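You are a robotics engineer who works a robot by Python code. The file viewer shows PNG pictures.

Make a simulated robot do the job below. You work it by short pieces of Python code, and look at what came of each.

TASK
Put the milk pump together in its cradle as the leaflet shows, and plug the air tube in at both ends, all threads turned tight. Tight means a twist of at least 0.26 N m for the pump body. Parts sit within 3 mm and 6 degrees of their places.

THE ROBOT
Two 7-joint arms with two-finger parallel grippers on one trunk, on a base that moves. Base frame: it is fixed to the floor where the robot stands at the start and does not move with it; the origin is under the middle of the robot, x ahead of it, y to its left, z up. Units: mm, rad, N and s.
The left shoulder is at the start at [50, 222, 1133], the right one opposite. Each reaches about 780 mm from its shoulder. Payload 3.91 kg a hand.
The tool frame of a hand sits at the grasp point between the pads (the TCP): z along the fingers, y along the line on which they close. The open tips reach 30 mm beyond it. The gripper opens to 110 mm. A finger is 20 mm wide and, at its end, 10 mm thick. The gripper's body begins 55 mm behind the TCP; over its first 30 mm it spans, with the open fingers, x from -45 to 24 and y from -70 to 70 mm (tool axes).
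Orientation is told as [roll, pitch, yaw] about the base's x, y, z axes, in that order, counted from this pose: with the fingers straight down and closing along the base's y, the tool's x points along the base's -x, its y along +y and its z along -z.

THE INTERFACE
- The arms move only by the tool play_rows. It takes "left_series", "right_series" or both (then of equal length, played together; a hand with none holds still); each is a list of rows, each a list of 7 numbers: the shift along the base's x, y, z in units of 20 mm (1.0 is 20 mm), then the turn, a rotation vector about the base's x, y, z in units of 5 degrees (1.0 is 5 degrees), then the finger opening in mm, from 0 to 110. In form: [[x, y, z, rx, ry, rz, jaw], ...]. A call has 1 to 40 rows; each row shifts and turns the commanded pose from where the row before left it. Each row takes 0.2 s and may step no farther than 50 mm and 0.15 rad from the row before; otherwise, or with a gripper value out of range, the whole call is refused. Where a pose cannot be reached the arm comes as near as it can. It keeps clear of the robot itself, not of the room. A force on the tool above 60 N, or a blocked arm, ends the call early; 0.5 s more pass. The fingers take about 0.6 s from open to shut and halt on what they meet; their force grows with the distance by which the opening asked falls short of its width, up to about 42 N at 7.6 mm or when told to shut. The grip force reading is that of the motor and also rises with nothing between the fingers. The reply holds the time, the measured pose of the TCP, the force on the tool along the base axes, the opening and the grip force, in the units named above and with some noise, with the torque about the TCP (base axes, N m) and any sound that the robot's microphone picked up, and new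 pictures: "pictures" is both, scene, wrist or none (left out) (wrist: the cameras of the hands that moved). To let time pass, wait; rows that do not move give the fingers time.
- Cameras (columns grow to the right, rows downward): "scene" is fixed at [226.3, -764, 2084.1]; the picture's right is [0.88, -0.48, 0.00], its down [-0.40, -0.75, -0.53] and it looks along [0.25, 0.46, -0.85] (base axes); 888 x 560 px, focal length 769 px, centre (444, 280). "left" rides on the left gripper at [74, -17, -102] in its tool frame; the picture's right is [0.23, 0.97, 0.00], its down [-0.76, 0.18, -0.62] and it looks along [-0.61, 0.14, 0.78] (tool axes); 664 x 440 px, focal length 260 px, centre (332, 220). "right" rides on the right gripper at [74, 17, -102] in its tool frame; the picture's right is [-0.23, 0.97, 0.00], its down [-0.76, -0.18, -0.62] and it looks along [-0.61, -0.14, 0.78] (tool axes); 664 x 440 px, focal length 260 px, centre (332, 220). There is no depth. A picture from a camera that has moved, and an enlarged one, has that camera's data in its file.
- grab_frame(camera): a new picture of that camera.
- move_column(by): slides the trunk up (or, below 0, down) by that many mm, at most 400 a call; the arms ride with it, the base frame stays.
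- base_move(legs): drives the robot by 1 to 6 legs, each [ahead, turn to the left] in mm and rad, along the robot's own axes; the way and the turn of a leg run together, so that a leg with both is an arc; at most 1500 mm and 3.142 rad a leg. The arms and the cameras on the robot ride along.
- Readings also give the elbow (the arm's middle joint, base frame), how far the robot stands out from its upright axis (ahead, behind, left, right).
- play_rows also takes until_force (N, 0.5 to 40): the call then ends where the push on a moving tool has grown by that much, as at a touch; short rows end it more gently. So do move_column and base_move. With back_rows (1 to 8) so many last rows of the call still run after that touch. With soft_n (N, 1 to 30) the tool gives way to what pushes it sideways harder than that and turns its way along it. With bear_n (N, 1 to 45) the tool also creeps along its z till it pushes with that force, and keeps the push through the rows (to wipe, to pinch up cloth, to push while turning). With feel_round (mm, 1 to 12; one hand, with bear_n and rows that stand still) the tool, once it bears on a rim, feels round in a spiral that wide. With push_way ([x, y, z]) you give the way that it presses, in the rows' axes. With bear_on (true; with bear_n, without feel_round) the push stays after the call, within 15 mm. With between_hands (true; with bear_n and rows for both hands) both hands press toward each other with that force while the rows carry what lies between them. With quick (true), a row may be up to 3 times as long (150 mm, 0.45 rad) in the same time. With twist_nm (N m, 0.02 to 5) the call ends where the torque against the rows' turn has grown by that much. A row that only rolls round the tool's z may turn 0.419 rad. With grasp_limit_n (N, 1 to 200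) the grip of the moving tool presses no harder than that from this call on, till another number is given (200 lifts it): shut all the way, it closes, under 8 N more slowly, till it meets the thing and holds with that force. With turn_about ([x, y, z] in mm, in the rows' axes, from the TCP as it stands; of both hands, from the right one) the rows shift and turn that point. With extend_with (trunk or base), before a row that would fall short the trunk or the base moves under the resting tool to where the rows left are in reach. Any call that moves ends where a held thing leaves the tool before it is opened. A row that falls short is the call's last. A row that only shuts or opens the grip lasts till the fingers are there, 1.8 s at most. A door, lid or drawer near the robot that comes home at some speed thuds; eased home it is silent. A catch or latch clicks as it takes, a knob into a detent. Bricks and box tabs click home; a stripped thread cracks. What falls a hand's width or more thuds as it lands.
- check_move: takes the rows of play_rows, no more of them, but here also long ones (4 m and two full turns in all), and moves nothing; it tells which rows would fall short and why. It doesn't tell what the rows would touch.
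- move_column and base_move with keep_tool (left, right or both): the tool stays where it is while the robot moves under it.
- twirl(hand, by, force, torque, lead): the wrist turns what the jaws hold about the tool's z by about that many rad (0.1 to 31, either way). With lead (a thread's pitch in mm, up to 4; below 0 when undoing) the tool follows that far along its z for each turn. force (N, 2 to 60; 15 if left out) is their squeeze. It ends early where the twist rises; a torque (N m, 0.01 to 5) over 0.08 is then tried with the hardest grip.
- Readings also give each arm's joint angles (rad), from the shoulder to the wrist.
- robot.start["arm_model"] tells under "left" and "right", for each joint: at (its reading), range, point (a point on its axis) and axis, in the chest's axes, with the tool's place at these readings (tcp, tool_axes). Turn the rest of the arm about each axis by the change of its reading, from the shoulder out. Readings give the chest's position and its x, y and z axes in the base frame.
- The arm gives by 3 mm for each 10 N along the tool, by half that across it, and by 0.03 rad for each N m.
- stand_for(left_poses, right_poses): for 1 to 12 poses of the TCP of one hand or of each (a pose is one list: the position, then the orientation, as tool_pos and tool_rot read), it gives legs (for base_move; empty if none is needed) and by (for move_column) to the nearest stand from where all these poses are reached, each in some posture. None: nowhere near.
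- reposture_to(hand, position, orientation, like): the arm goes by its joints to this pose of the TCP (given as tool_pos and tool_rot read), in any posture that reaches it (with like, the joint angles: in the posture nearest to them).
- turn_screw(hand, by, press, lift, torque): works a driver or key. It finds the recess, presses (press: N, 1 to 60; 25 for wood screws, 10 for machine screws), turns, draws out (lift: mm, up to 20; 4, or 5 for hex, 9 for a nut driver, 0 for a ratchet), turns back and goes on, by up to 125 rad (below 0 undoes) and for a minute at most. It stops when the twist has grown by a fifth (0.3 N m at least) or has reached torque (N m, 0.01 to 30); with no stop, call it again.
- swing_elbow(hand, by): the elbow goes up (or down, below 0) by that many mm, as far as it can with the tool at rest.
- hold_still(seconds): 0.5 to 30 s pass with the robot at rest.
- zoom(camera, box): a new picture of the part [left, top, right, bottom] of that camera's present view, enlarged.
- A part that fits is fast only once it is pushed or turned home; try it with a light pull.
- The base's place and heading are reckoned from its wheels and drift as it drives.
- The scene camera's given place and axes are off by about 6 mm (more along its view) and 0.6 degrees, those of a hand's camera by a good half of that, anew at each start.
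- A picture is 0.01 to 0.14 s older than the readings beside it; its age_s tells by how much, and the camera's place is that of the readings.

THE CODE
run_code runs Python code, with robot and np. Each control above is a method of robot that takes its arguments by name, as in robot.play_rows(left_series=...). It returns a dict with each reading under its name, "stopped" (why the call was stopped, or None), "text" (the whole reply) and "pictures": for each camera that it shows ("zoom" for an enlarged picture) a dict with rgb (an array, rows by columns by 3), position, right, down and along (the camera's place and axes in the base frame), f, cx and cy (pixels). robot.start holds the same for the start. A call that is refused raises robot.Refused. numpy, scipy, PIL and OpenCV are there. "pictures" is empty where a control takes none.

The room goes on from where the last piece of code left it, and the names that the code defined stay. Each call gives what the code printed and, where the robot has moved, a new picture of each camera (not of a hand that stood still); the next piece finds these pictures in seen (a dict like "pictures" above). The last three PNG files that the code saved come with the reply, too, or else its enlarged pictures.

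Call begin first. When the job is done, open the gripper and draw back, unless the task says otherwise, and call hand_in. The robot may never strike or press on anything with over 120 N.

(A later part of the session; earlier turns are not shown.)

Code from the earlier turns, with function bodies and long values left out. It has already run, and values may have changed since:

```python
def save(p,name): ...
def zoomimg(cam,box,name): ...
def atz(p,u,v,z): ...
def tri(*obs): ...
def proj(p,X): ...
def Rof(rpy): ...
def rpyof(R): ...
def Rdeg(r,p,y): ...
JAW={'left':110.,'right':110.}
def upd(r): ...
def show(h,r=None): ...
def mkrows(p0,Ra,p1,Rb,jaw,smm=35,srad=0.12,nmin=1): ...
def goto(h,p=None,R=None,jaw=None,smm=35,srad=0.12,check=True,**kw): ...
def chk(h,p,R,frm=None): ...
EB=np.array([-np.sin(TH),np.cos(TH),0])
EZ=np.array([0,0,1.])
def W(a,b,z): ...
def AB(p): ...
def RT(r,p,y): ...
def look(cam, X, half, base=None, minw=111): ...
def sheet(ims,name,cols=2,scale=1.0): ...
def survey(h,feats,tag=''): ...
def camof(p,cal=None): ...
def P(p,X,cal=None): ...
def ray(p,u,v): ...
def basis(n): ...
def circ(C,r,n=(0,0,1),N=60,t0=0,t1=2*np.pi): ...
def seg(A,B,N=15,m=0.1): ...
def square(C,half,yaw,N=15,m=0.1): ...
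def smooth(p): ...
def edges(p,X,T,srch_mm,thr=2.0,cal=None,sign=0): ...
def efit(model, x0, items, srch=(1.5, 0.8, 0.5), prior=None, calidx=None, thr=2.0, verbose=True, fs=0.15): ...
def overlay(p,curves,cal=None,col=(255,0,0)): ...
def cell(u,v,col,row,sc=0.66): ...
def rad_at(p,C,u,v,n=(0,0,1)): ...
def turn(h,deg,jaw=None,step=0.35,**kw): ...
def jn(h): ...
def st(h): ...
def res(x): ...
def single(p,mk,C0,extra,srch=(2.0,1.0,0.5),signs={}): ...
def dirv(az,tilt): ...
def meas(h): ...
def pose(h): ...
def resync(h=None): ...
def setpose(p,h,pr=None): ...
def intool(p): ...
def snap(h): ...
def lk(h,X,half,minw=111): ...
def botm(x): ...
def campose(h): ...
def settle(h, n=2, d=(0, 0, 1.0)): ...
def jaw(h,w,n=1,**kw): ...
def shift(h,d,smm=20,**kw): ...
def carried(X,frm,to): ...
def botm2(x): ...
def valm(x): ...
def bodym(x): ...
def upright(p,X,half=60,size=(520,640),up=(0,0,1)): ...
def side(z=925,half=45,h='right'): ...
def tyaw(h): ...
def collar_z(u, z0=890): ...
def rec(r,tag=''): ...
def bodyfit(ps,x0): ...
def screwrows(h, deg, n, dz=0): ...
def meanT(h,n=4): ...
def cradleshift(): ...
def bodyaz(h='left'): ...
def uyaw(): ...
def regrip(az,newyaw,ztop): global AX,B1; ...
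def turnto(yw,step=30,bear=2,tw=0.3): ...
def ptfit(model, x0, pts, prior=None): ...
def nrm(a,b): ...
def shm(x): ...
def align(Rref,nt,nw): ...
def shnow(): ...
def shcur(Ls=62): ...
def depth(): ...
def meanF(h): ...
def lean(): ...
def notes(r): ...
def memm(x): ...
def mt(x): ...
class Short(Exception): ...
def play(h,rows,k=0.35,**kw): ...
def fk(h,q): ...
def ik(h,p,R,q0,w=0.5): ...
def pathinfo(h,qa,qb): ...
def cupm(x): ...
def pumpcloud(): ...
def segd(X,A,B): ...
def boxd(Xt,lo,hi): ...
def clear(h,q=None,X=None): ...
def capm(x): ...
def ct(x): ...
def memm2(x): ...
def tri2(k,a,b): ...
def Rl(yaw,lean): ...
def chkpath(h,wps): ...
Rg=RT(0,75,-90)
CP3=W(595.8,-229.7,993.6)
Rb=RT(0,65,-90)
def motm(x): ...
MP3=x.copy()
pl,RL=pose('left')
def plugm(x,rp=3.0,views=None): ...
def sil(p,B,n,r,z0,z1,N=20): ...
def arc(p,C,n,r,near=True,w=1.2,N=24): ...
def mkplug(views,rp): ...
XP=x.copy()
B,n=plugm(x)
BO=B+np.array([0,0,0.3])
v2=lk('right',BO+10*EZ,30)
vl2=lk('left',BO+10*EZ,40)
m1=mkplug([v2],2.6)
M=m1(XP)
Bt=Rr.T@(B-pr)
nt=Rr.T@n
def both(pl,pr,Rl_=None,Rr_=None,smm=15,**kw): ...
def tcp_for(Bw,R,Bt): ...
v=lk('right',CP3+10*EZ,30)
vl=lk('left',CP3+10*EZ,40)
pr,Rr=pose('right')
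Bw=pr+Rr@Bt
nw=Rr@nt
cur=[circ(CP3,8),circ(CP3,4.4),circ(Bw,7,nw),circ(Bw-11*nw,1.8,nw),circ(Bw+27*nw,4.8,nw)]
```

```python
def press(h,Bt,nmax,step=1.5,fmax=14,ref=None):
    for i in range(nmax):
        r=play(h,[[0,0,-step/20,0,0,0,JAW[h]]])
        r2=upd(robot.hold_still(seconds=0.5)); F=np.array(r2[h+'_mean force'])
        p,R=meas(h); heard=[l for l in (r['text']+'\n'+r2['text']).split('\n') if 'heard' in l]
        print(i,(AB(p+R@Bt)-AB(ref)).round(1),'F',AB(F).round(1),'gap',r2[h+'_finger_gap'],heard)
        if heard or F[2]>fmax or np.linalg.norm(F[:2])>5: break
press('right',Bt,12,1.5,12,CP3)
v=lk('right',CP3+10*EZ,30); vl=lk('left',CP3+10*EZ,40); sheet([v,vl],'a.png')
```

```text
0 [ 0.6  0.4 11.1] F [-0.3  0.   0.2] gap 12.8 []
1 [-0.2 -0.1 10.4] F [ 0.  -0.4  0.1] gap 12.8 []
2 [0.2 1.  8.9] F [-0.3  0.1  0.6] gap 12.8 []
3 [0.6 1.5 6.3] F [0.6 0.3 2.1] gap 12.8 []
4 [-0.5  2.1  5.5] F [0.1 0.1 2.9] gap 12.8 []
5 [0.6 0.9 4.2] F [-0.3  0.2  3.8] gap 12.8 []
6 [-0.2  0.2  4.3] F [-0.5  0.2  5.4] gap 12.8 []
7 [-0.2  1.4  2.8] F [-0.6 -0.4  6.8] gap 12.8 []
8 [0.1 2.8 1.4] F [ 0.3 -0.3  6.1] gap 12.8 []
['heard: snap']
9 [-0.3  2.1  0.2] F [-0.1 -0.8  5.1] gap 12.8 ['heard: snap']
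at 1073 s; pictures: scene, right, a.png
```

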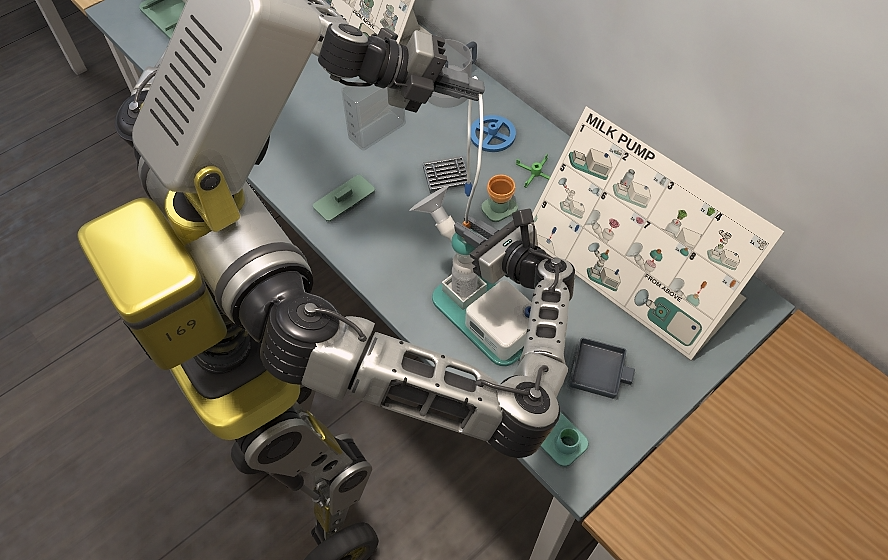

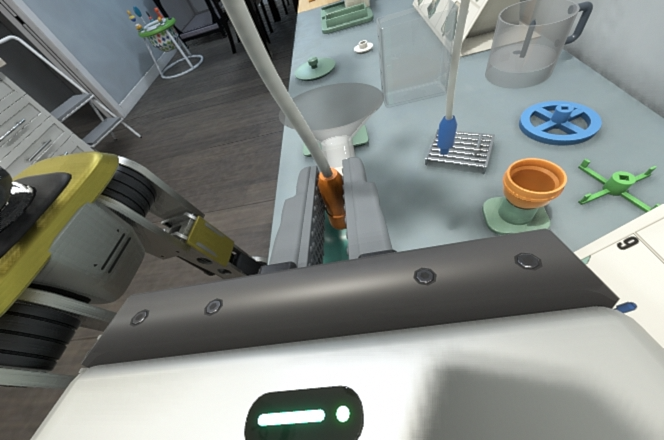

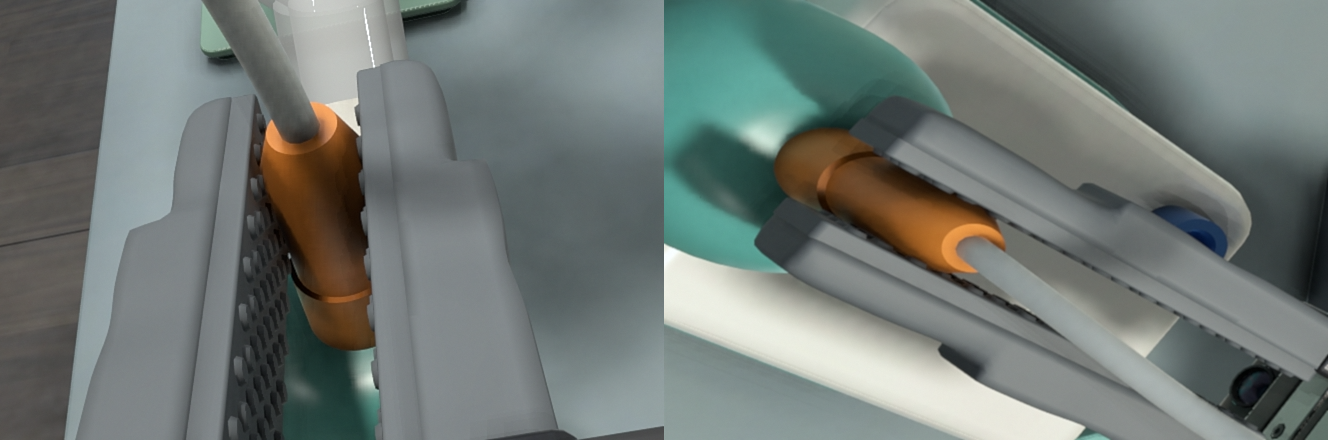

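```python
press('right',Bt,1,1.5,12,CP3)
for i in range(7):
    play('right',[[0,0,1.0/20,0,0,0,0]]); F=meanF('right'); p,R=meas('right'); print((AB(p+R@Bt)-AB(CP3)).round(1),AB(F).round(1))
    if F[2]<0.3: break
resync('right')
jaw('right',20,2); jaw('right',40,2)
p,R=pose('right'); goto('right',p-50*EB+8*EZ,Rg,smm=12); settle('right',1); st('right')
v=lk('right',CP3+5*EZ,40); vl=lk('left',CP3+10*EZ,40)
cur=[circ(CP3,8),circ(CP3+27*EZ,4.8)]
sheet([overlay(v,cur),overlay(vl,cur)],'a.png')
```

```text
0 [-0.3  2.3  0.1] F [-0.1 -0.8  9.1] gap 12.8 []
[-0.2  2.3  0. ] [-0.3 -0.3  7.1]
[-0.3  2.3  0. ] [ 0.2 -0.3  5.4]
[-0.2  2.2  0. ] [-0.  -0.4  3.2]
[-0.3  2.1  0.1] [-0.5 -0.   1.1]
[-0.4  1.4  1.4] [0.2 0.2 0. ]
right ab [ 595.4 -295.3 1021.5] rpyT [ -0.5  75.2 -90.4] F [-0.4, -1.0, 1.0] T [0.03, 0.0, -0.01] gap 39.8 gf 0.0 j [1.17, 0.98, -1.52, 1.55, -0.36, 1.06, -1.76] elb [ 340.6 -587.9 1154.3] stop None
at 1084 s; pictures: scene, right, a.png
```

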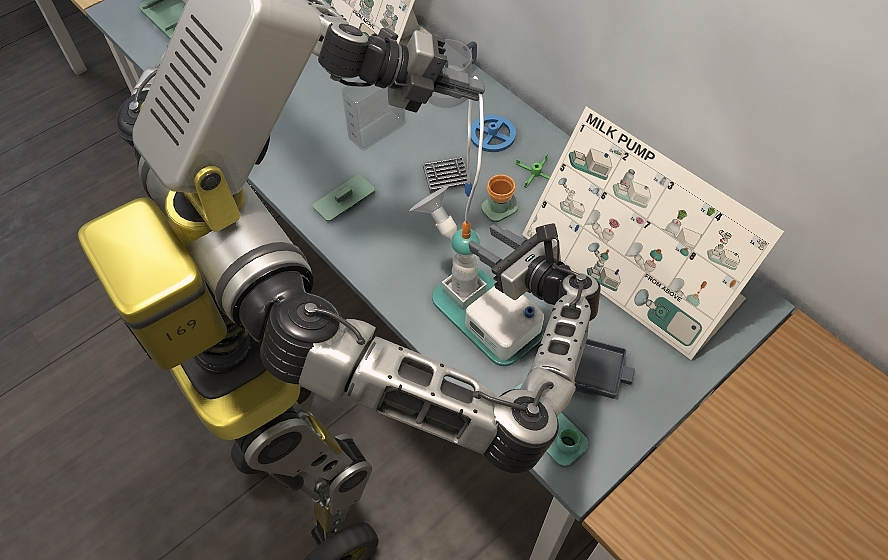

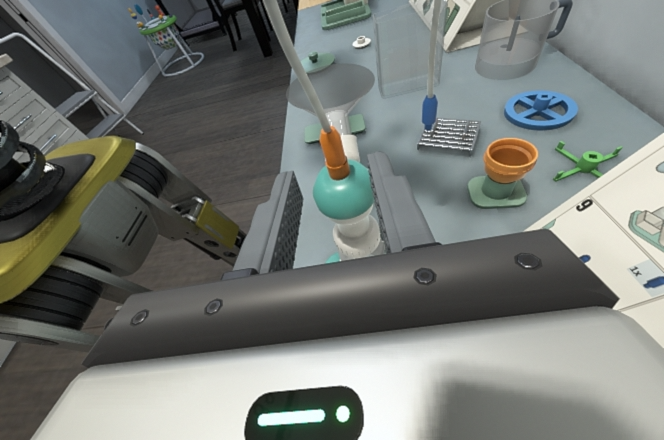

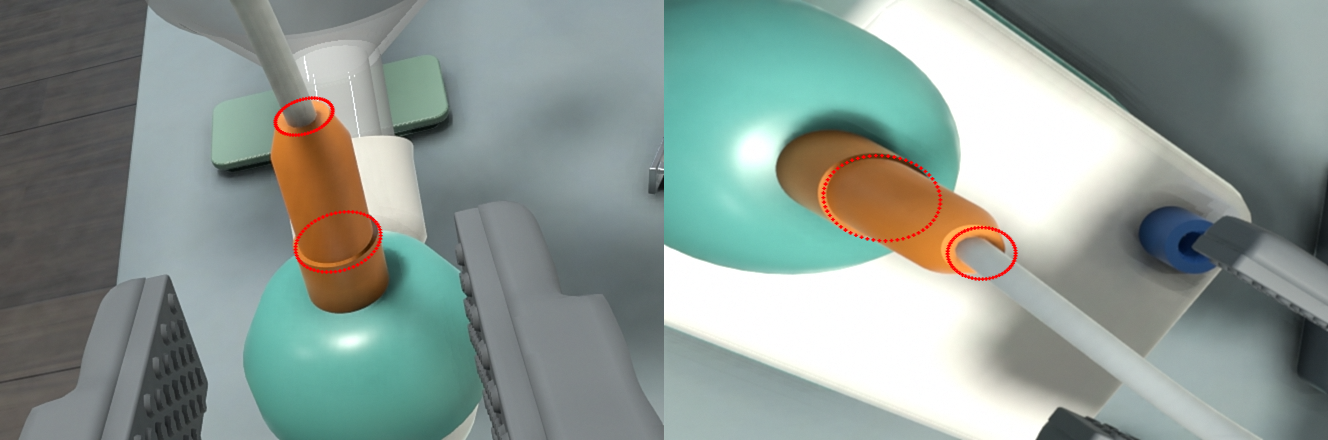

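```python
b1=snap('right')
goto('right',W(660,-330,1010),Rg,jaw=50,smm=20); b2=snap('right'); sheet([b1,b2],'a.png')
for yaw in (232,215,200):
  q=jn('left')
  for p in [W(630,-250,1258),W(600,-330,1245),W(590,-350,1215),W(590,-350,1170)]:
    q,e=ik('left',p,Rl(yaw,65),q); pp,RR,pts=fk('left',q); print(yaw,AB(p),q.round(2).tolist(),round(e,1),'elb',AB(pts[3]).round(),'wr',AB(pts[5]).round(),min(clear('left',q).values()))
```

```text
232 [ 630. -250. 1258.] [1.86, 0.28, -1.46, 1.95, -2.32, 1.23, 2.89] 0.0 elb [ 548.  138. 1311.] wr [ 494. -144. 1338.] 193
232 [ 600. -330. 1245.] [1.86, -0.0, -1.49, 1.76, -2.38, 1.29, 2.98] 0.0 elb [ 542.   54. 1314.] wr [ 464. -224. 1325.] 214
232 [ 590. -350. 1215.] [1.76, -0.08, -1.5, 1.74, -2.49, 1.33, 3.0] 0.0 elb [ 544.   30. 1285.] wr [ 454. -244. 1295.] 195
232 [ 590. -350. 1170.] [1.61, -0.09, -1.53, 1.76, -2.64, 1.35, 3.0] 0.0 elb [ 549.   28. 1241.] wr [ 454. -244. 1250.] 153
215 [ 630. -250. 1258.] [1.8, 0.41, -1.43, 1.94, -2.16, 0.91, 2.56] 0.0 elb [ 546.  176. 1294.] wr [ 531. -109. 1338.] 191
215 [ 600. -330. 1245.] [1.79, 0.13, -1.46, 1.8, -2.29, 0.98, 2.7] 0.0 elb [ 553.   94. 1295.] wr [ 501. -189. 1325.] 205
215 [ 590. -350. 1215.] [1.74, 0.06, -1.5, 1.78, -2.4, 0.99, 2.77] 0.0 elb [ 554.   72. 1279.] wr [ 491. -209. 1295.] 191
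215 [ 590. -350. 1170.] [1.65, 0.06, -1.56, 1.81, -2.53, 0.98, 2.83] 0.0 elb [ 558.   72. 1250.] wr [ 491. -209. 1250.] 148
200 [ 630. -250. 1258.] [1.69, 0.46, -1.33, 1.85, -1.83, 0.76, 2.06] 0.0 elb [ 548.  190. 1265.] wr [ 571.  -88. 1338.] 191
200 [ 600. -330. 1245.] [1.68, 0.2, -1.37, 1.75, -2.05, 0.79, 2.26] 0.0 elb [ 559.  113. 1265.] wr [ 541. -168. 1325.] 201
200 [ 590. -350. 1215.] [1.62, 0.14, -1.4, 1.74, -2.18, 0.79, 2.34] 0.0 elb [ 560.   95. 1246.] wr [ 531. -188. 1295.] 185
200 [ 590. -350. 1170.] [1.52, 0.15, -1.45, 1.77, -2.31, 0.76, 2.38] 0.0 elb [ 560.   97. 1215.] wr [ 531. -188. 1250.] 144
at 1085 s; pictures: scene, right, a.png
```

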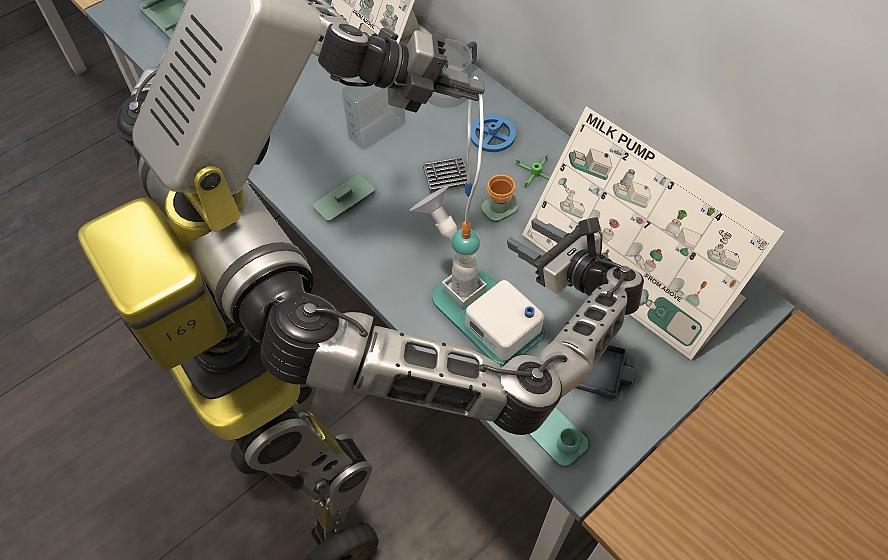

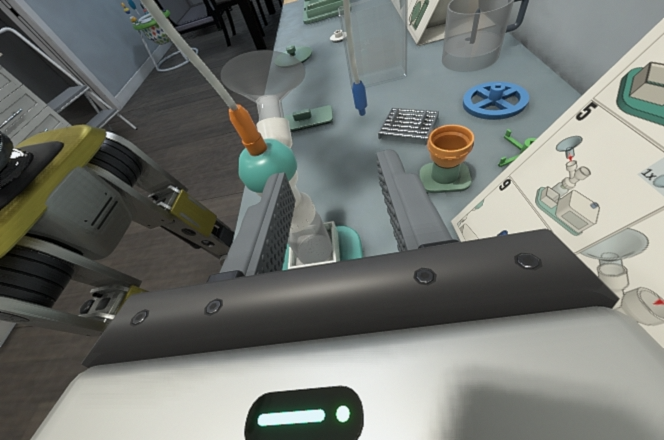

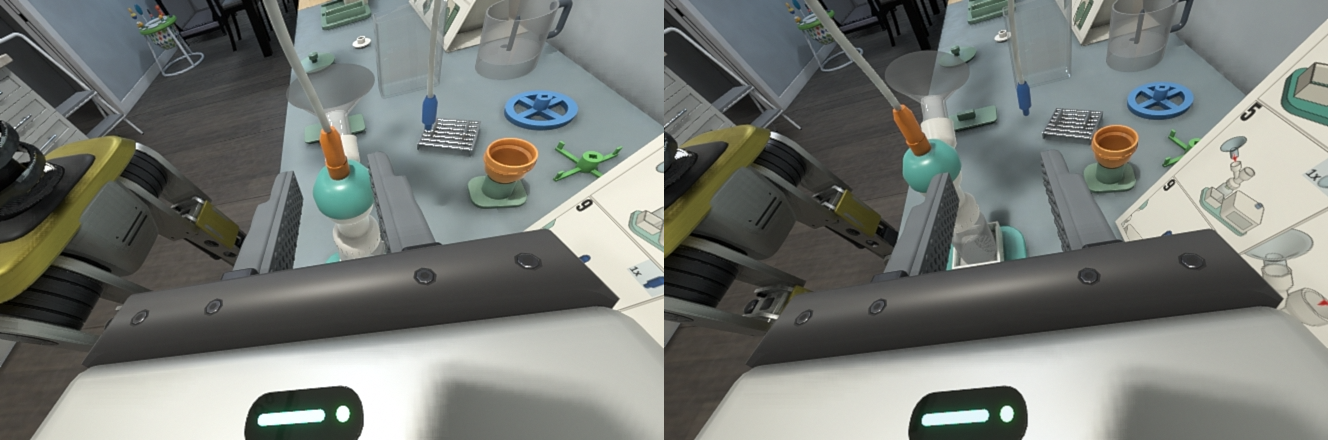

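```python
XB,e=tri((b1,429,110),(b2,360,97)); print(AB(XB),e, AB(XB-pose('left')[0]))
goto('right',W(650,-480,1000),Rb,smm=25)
RL2=Rl(210,65)
goto('left',W(630,-270,1255),RL2,smm=8,srad=0.03)
goto('left',W(595,-320,1245),RL2,smm=6)
upd(robot.hold_still(seconds=3)); st('left'); st('right')
```

```text
[ 689.7 -132.4  951.8] [0.3, 0.3] [  49.6   35.6 -310.3]
left ab [ 594.4 -319.5 1245.5] rpyT [  65.    -0.1 -150. ] F [-0.5, 0.3, -0.5] T [-0.03, 0.02, 0.0] gap 4.2 gf 25.5 j [1.78, 0.2, -1.45, 1.84, -2.23, 0.9, 2.62] elb [ 554.2  112.8 1292.7] stop None
right ab [ 650.3 -479.9 1000. ] rpyT [ -0.2  65.  -90.3] F [0.1, 0.0, -0.2] T [0.0, -0.01, 0.05] gap 49.8 gf 0.1 j [1.25, 0.8, -1.53, 0.65, -0.49, 1.69, -1.95] elb [ 390.7 -553.  1161.4] stop None
at 1096 s; pictures: scene, right, left
```

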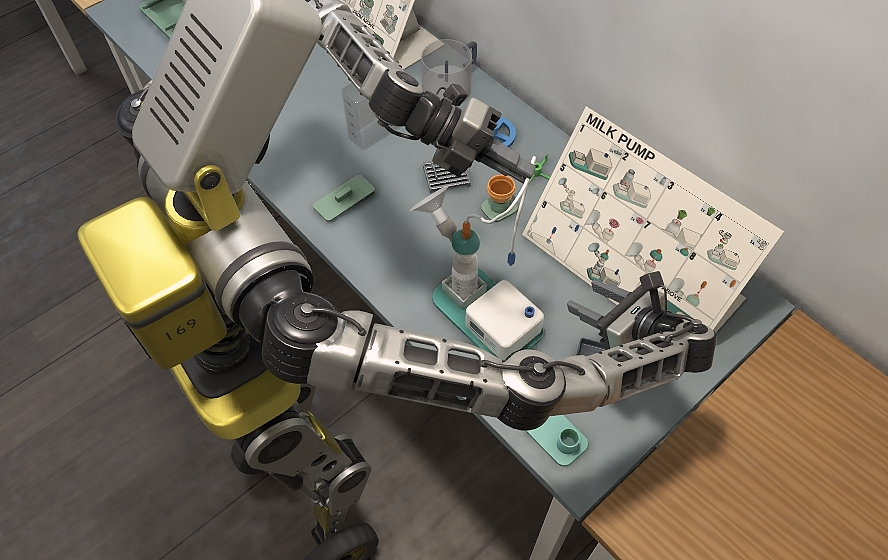

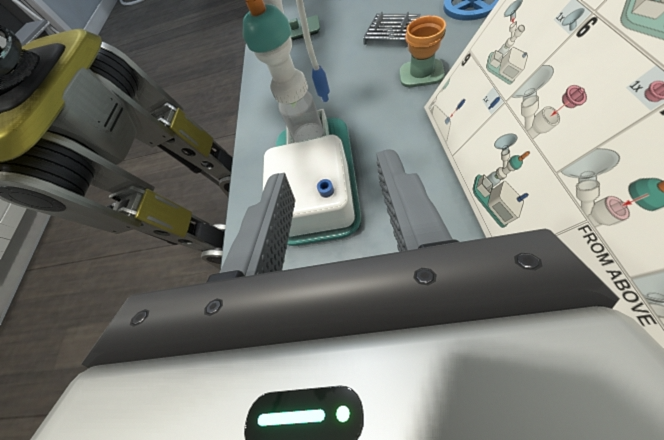

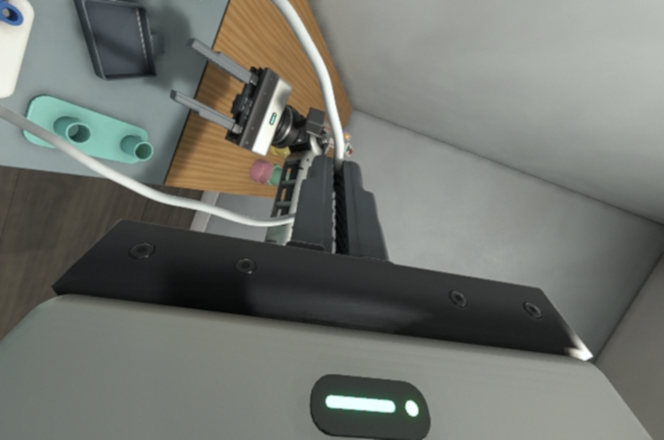

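```python
XB=W(654,-305,935); VB=[]
for p,R in [(W(690,-375,965),RT(0,65,-80)),(W(605,-375,960),RT(0,65,-105)),(W(654,-400,930),RT(0,75,-90)),(W(654,-372,960),Rb)]:
    goto('right',p,R,jaw=80,smm=25); settle('right',2); VB.append(lk('right',XB,32))
st('right'); sheet(VB,'a.png')
```

```text
right ab [ 654.8 -371.2  959.6] rpyT [ -0.7  64.9 -90.8] F [0.6, -1.2, -0.2] T [-0.03, 0.03, -0.01] gap 79.6 gf 0.0 j [1.19, 0.79, -1.56, 1.01, -0.47, 1.33, -1.86] elb [ 387.4 -551.8 1147.9] stop None
at 1109 s; pictures: scene, right, a.png
```

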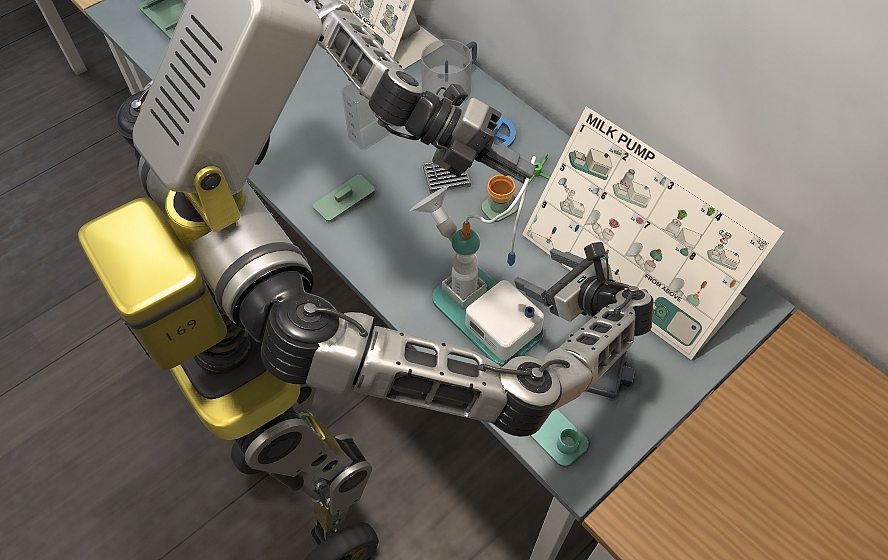

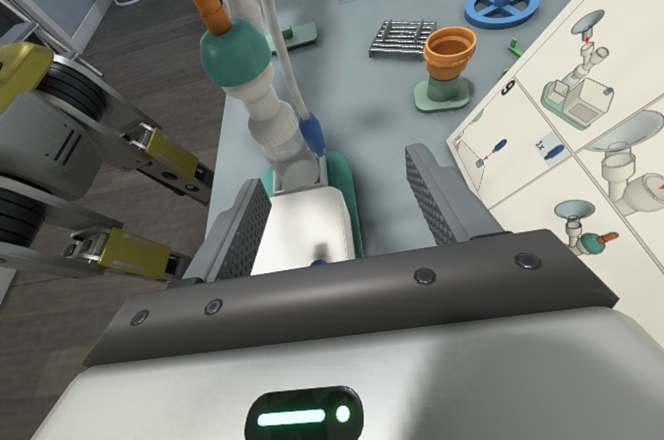

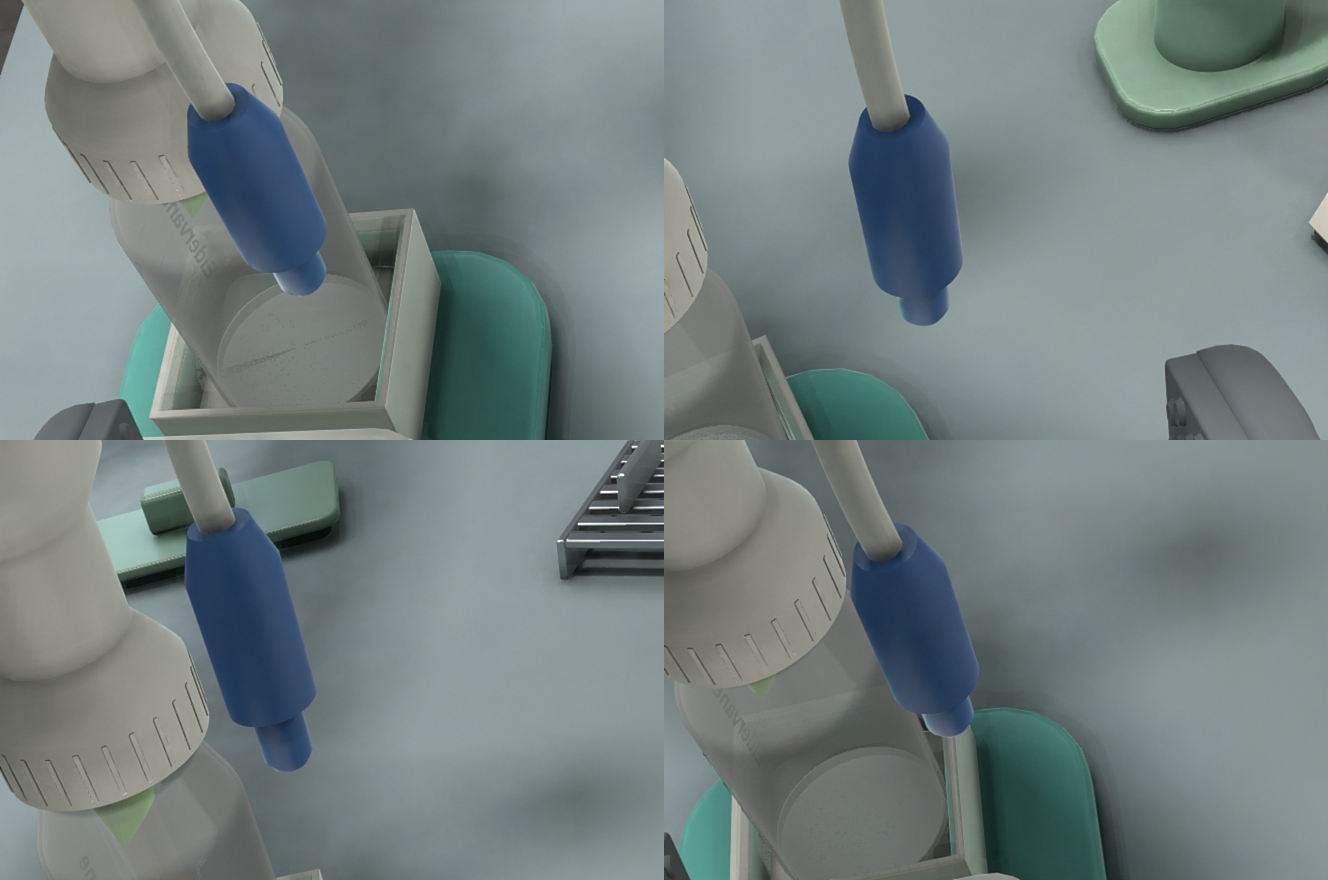

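```python
T_,e1=tri((VB[0],216,102),(VB[1],891-664,113),(VB[2],217,523-440),(VB[3],884-664,544-440)); print(AB(T_),e1)
P_,e2=tri((VB[0],302,280),(VB[1],925-664,311),(VB[2],287,758-440),(VB[3],950-664,721-440)); print(AB(P_),e2)
n0=(T_-P_); print(np.linalg.norm(n0)); n0/=np.linalg.norm(n0); print(np.degrees(AB(n0)[:2]))
vs=VB; m=mkplug(vs,3.7)
B0=P_+n0*10.5; x0=np.r_[B0,AB(n0)[0],AB(n0)[1],7,np.linalg.norm(T_-B0),11,4.8]
x=efit(m,x0,[(p,f'{k}{i}') for i,p in enumerate(vs) for k in 'sbtep'],srch=(1.5,0.8,0.5),prior=lambda x:np.array([x[6]-26.8,x[7]-10.8,x[8]-4.9])*1.0); XPB=x.copy()
B,n=plugm(x); print(AB(B),np.degrees(AB(n)[:2]),x[5:])
M=m(x); sheet([overlay(p,[M[f'{k}{i}'] for k in 'spbte']) for i,p in enumerate(vs)],'a.png')
```

```text
[ 643.  -299.4  954.3] [0.6, 0.2, 0.1, 0.6]
[ 642.8 -300.1  918.5] [0.7, 0.4, 0.4, 0.7]
35.84237228693152
[0.3 1.2]
efit n/med mm [(19, 0.55), (12, 0.31), (21, 0.17), (6, 0.08), (12, 0.21), (40, 0.12), (17, 0.37), (20, 0.15), (10, 0.33), (12, 0.13), (40, 0.04), (24, 0.12), (21, 0.22), (10, 0.05), (12, 0.1), (40, 0.31), (23, 0.22), (23, 0.16), (9, 0.2), (12, 0.23)]
[ 643.  -299.1  927.7] [-0.2  2.5] [ 6.9 26.8 10.   5.2]
at 1109 s; pictures: a.png
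```

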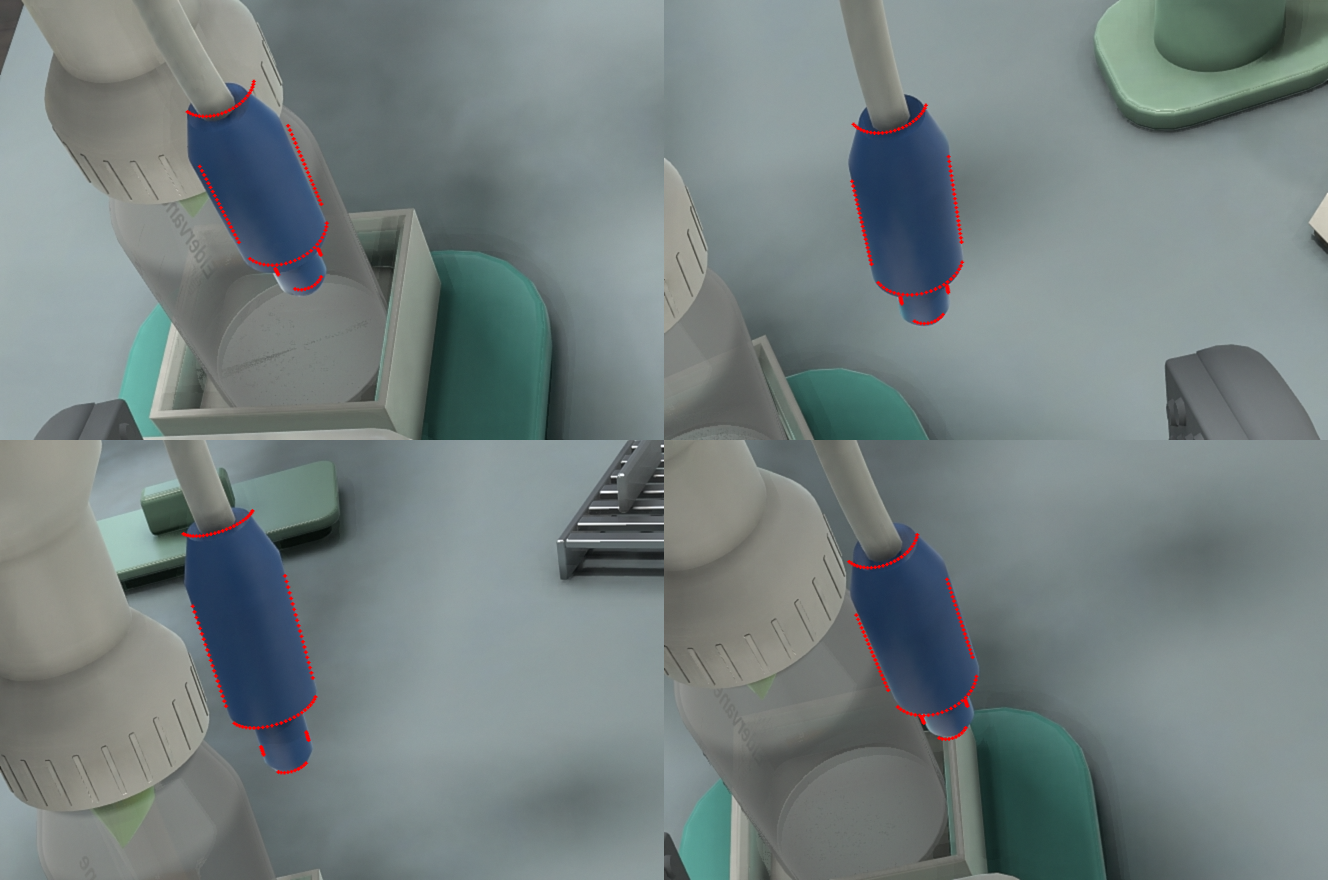

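```python
BB=W(643,-299.4,927.9); nb=W(0,np.radians(1.5),1); nb/=np.linalg.norm(nb)
G=BB+16*nb-17*Rb[:,2]
goto('right',G-45*EB+5*EZ,Rb,jaw=40,smm=15)
goto('right',G,Rb,smm=10); settle('right',2); goto('right',G,Rb); st('right')
v=lk('right',BB+10*EZ,30)
def pc(B,n,rp): return [circ(B,7,n),circ(B-10.7*n,rp-0.8,n),circ(B+26.8*n,4.9,n)]
sheet([overlay(v,pc(BB,nb,3.7)),v],'a.png')
```

```text
right ab [ 642.8 -314.6  951.9] rpyT [ -0.3  65.  -90.2] F [0.3, -0.5, 0.2] T [-0.03, 0.0, 0.02] gap 39.7 gf 0.0 j [1.17, 0.79, -1.59, 1.21, -0.49, 1.13, -1.8] elb [ 383.9 -550.2 1140.5] stop None
at 1116 s; pictures: scene, right, a.png
```

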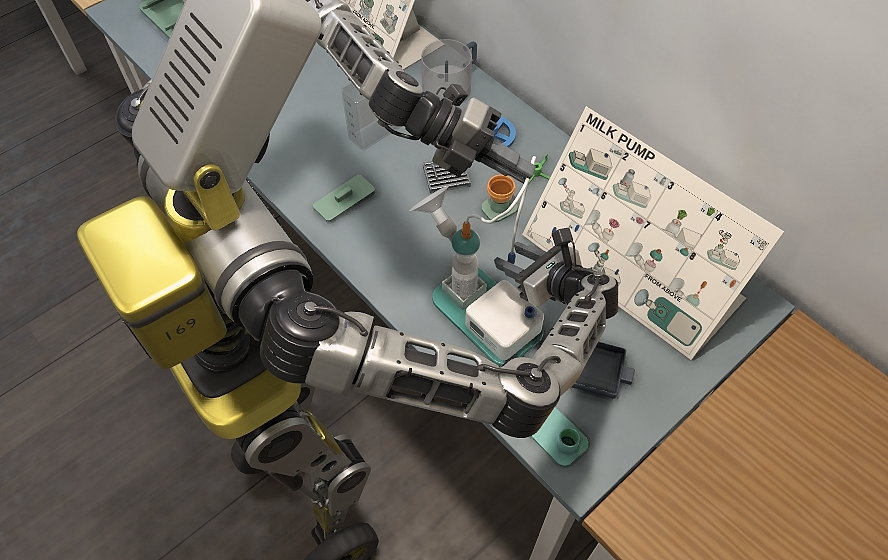

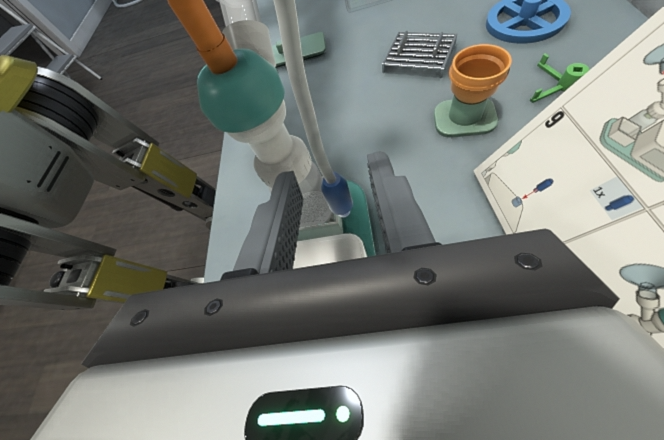

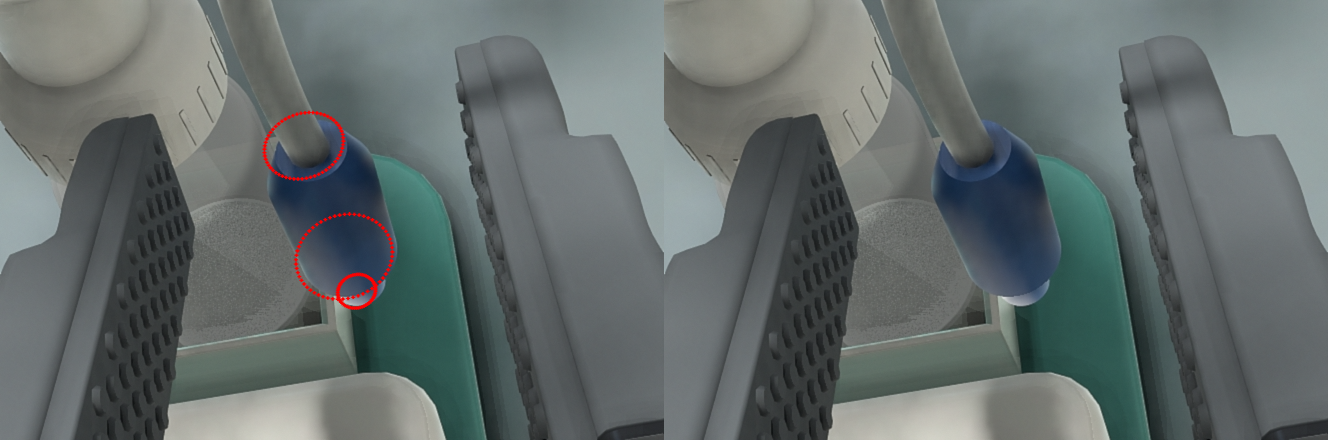

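```python
jaw('right',24,1); jaw('right',18,1); jaw('right',0,8,grasp_limit_n=40); st('right')
pr,Rr=pose('right'); nb=W(0,np.radians(0.5),1); nb/=np.linalg.norm(nb)
BtB=Rr.T@(BB-pr); BtB[1]=0; ntB=Rr.T@nb; ntB[1]=0; print(BtB,ntB)
v0=lk('right',BB+10*EZ,30); o0=overlay(v0,pc(pr+Rr@BtB,Rr@ntB,3.7))
goto('left',W(592,-325,1228),RL2,smm=8)
both(W(585,-370,1205),tcp_for(MP3+55*EZ,Rb,BtB),RL2,Rb,smm=10)
both(W(585,-370,1168),tcp_for(MP3+26*EZ,Rb,BtB),RL2,Rb,smm=10)
settle('right',2); st('left'); st('right')
v=lk('right',MP3+10*EZ,30); vl=lk('left',MP3+10*EZ,40)
pr,Rr=pose('right'); Bw=pr+Rr@BtB; nw=Rr@ntB; print(AB(Bw),np.degrees(AB(nw)[:2]))
cur=[circ(MP3,9),circ(MP3,5.4)]+pc(Bw,nw,3.7)
sheet([o0,overlay(vl,cur),overlay(v,cur),v],'a.png')
```

```text
right ab [ 642.8 -314.6  951.9] rpyT [ -0.3  65.  -90.2] F [0.1, -0.7, 0.0] T [-0.01, 0.01, -0.01] gap 12.4 gf 41.6 j [1.17, 0.79, -1.59, 1.21, -0.49, 1.13, -1.8] elb [ 383.9 -550.2 1140.5] stop None
[-15.3   0.   23.9] [ 0.9  0.  -0.4]
left ab [ 584.9 -369.6 1168.4] rpyT [  64.6   -0.2 -150. ] F [0.4, -0.2, -0.5] T [0.03, 0.03, 0.02] gap 4.2 gf 25.5 j [1.59, 0.03, -1.53, 1.74, -2.5, 0.91, 2.71] elb [ 559.4   60.8 1236.2] stop None
right ab [ 622.7 -389.   915.6] rpyT [  0.1  65.3 -90. ] F [-0.2, 0.6, 0.9] T [-0.01, -0.03, 0.01] gap 12.4 gf 42.2 j [1.09, 0.84, -1.59, 1.02, -0.44, 1.31, -1.99] elb [ 365.8 -561.9 1132.4] stop None
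[ 622.8 -373.6  891.7] [-0.   0.2]
at 1128 s; pictures: scene, right, left, a.png
```

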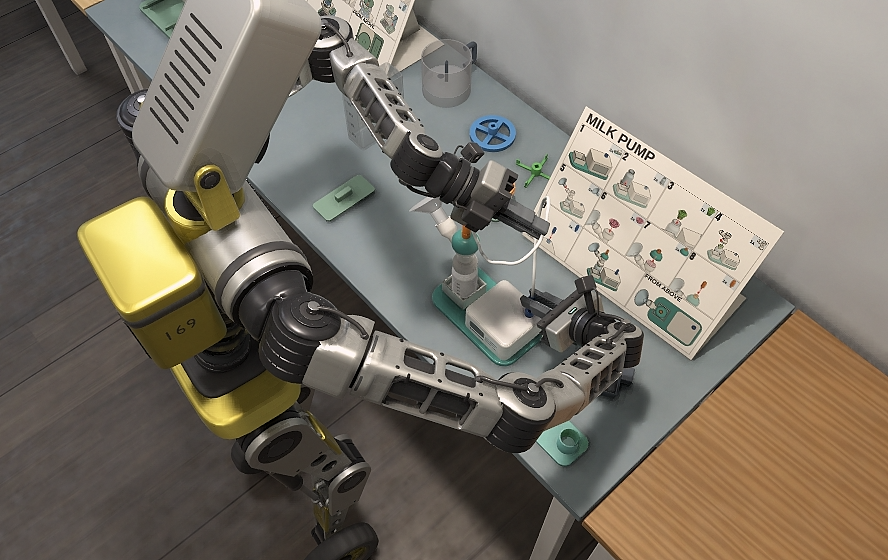

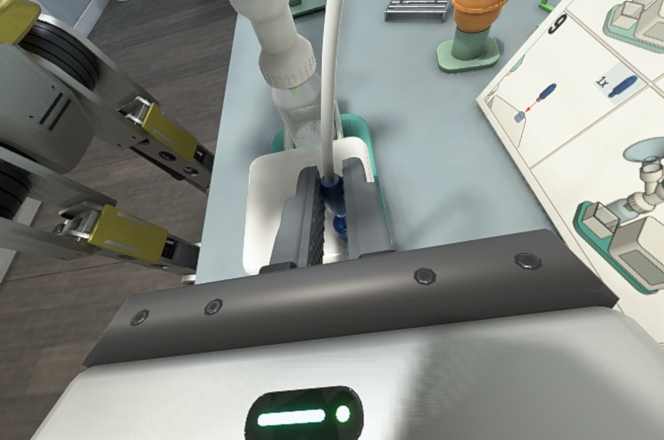

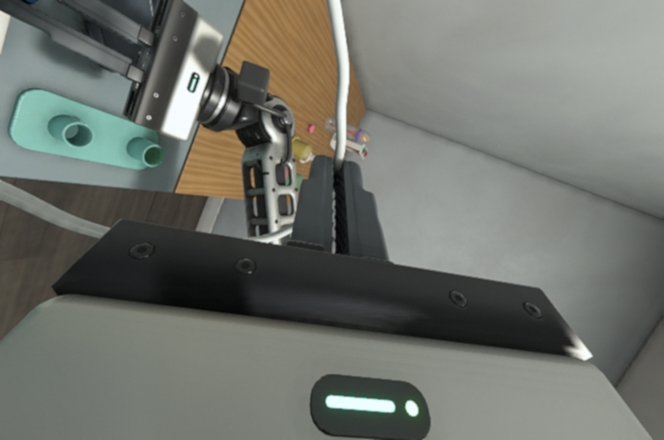

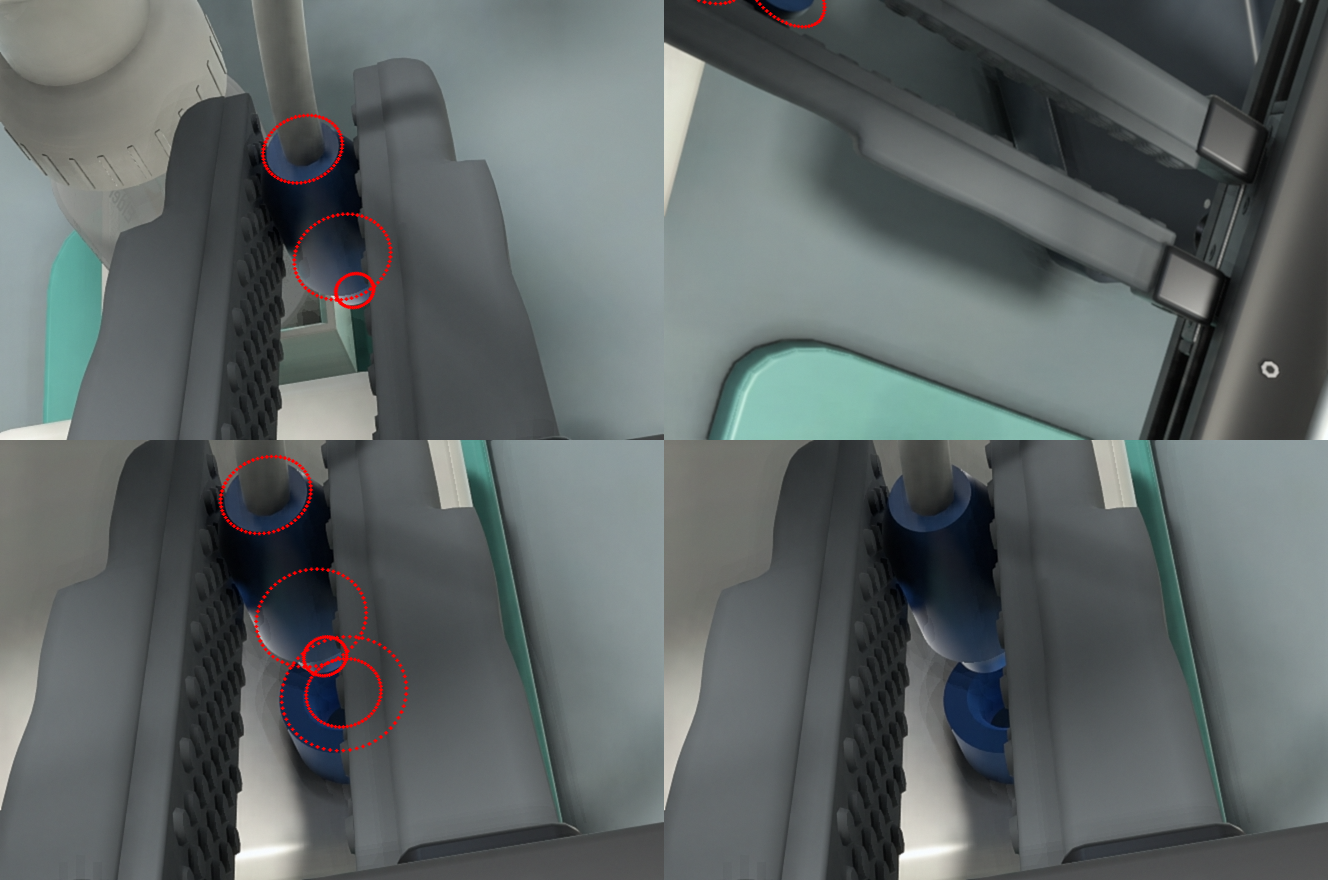

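```python
goto('left',W(585,-370,1155),RL2,smm=8)
goto('right',tcp_for(W(623.2,-373.4,867.9+13),Rb,BtB),Rb,smm=6); settle('right',2)
v=lk('right',MP3+10*EZ,30)
press('right',BtB,13,1.5,12,MP3)
v2=lk('right',MP3+10*EZ,30); sheet([v,v2],'a.png')
```

```text
0 [ 1.  -0.8 11.9] F [-0.4 -0.2 -0.1] gap 12.4 []
1 [ 0.6 -0.8 10.2] F [0.2 0.4 0.1] gap 12.4 []
2 [-0.  -1.7  8.4] F [-1.6 -0.4  1.5] gap 12.4 []
3 [1.  0.3 7.8] F [-2.6 -0.9  2.6] gap 12.4 []
4 [-0.4 -0.9  6.6] F [-1.3 -0.2  2.8] gap 12.4 []
5 [-0.2 -0.7  5.3] F [-2.6 -1.5  5. ] gap 12.4 []
6 [-0.3 -0.7  4.9] F [-1.8 -0.5  6.1] gap 12.4 []
7 [-0.9  0.1  3.9] F [-3.3 -1.4  7.1] gap 12.4 []
8 [0.8 0.  1. ] F [-3.  -0.7  6. ] gap 12.4 []
['heard: snap']
9 [-0.  -0.8 -0.4] F [-3.3 -1.4  6.1] gap 12.4 ['heard: snap']
at 1141 s; pictures: scene, right, left, a.png
```

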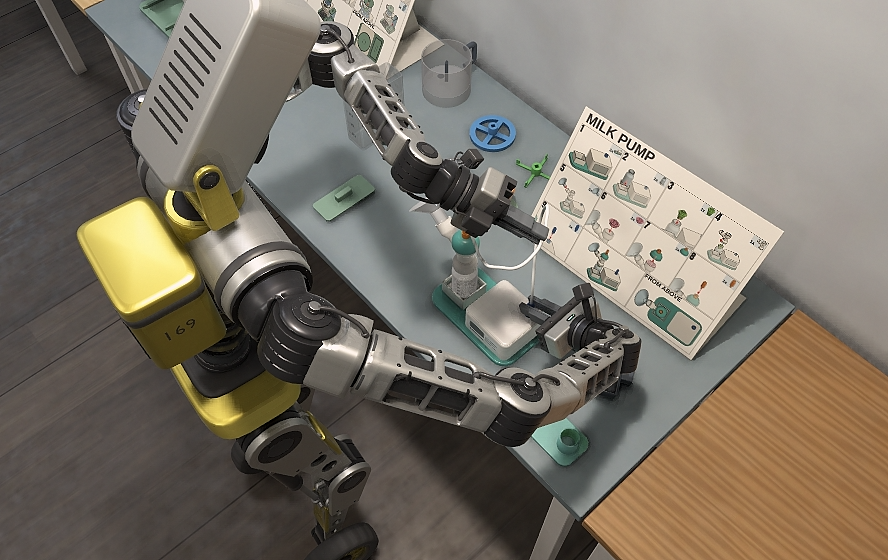

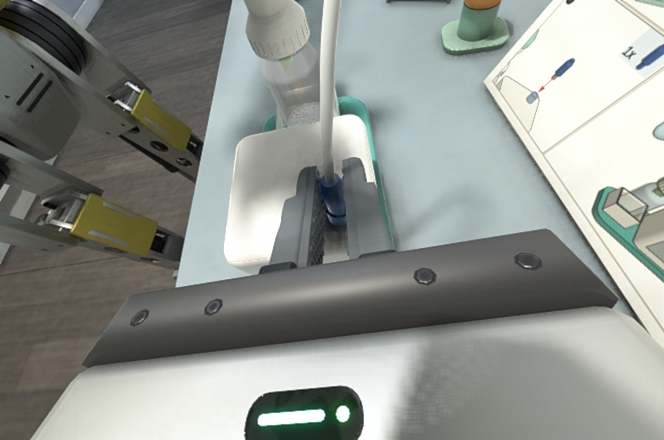

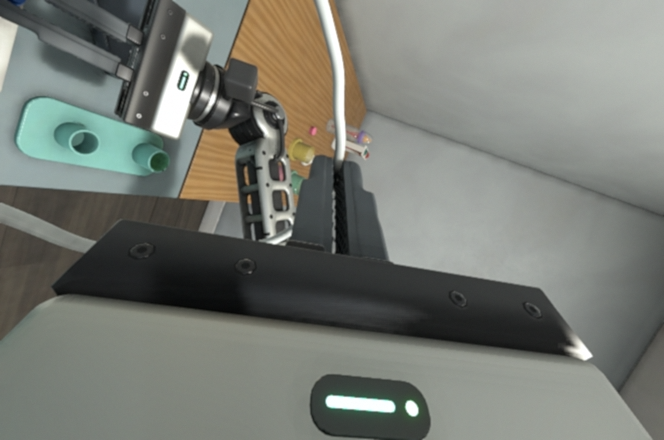

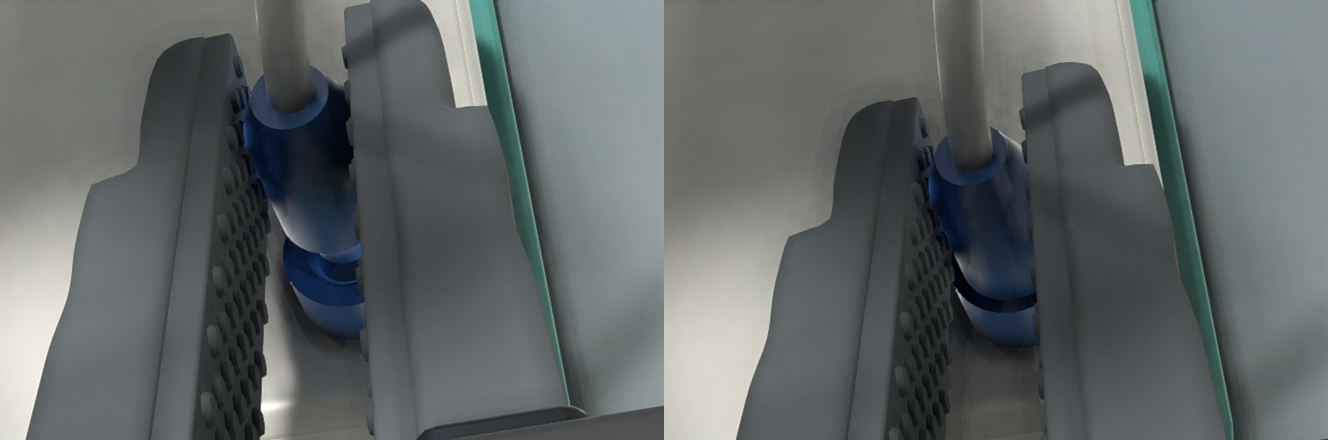

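```python
play('right',[[*map(float,W(-0.8,-0.3,0)/20),0,0,0,0]]); print(AB(meanF('right')))
press('right',BtB,1,1.5,12,MP3)
for i in range(9):
    play('right',[[0,0,1.0/20,0,0,0,0]]); F=meanF('right'); p,R=meas('right'); print((AB(p+R@BtB)-AB(MP3)).round(1),AB(F).round(1))
    if F[2]<-1.0: break
play('right',[[0,0,-1.0/20,0,0,0,0]]); print(AB(meanF('right')))
resync('right')
jaw('right',20,2); jaw('right',40,2)
p,R=pose('right'); goto('right',p-50*EB+20*EZ,Rb,smm=12); settle('right',1); st('right')
v=lk('right',MP3+8*EZ,35)
cur=[circ(MP3,9),circ(MP3+26.8*EZ,4.8)]
sheet([overlay(v,cur),v],'a.png')
```

```text
[-1.9 -0.1  4.2]
0 [ 0.  -0.9 -0.5] F [-2.7 -0.7  8.6] gap 12.4 []
[ 0.  -0.8 -0.5] [-2.3 -0.5  6.5]
[-0.  -0.8 -0.5] [-1.2  0.2  4.5]
[ 0.  -0.8 -0.4] [-0.6 -0.   2.3]
[ 0.  -0.8 -0.5] [0.7 0.6 0. ]
[ 0.  -0.8 -0.2] [ 0.4  0.3 -0.4]
[-0.6 -0.4  2.6] [-0.9 -0.3 -0. ]
[ 0.2 -1.5  2.9] [-0.8 -0.3 -0.4]
[ 0.  -0.6  3. ] [-1.1 -0.8  0.1]
[-0.7 -1.4  5.7] [-1.3 -0.2  0.4]
[-0.8 -0.6  2. ]
right ab [ 622.5 -439.3  916.5] rpyT [ -0.7  65.1 -90.8] F [-0.9, 0.2, 0.1] T [0.02, -0.01, 0.02] gap 39.7 gf 0.1 j [1.09, 0.82, -1.56, 0.81, -0.45, 1.49, -2.05] elb [ 372.8 -554.1 1128.7] stop None
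at 1157 s; pictures: scene, right, a.png
```

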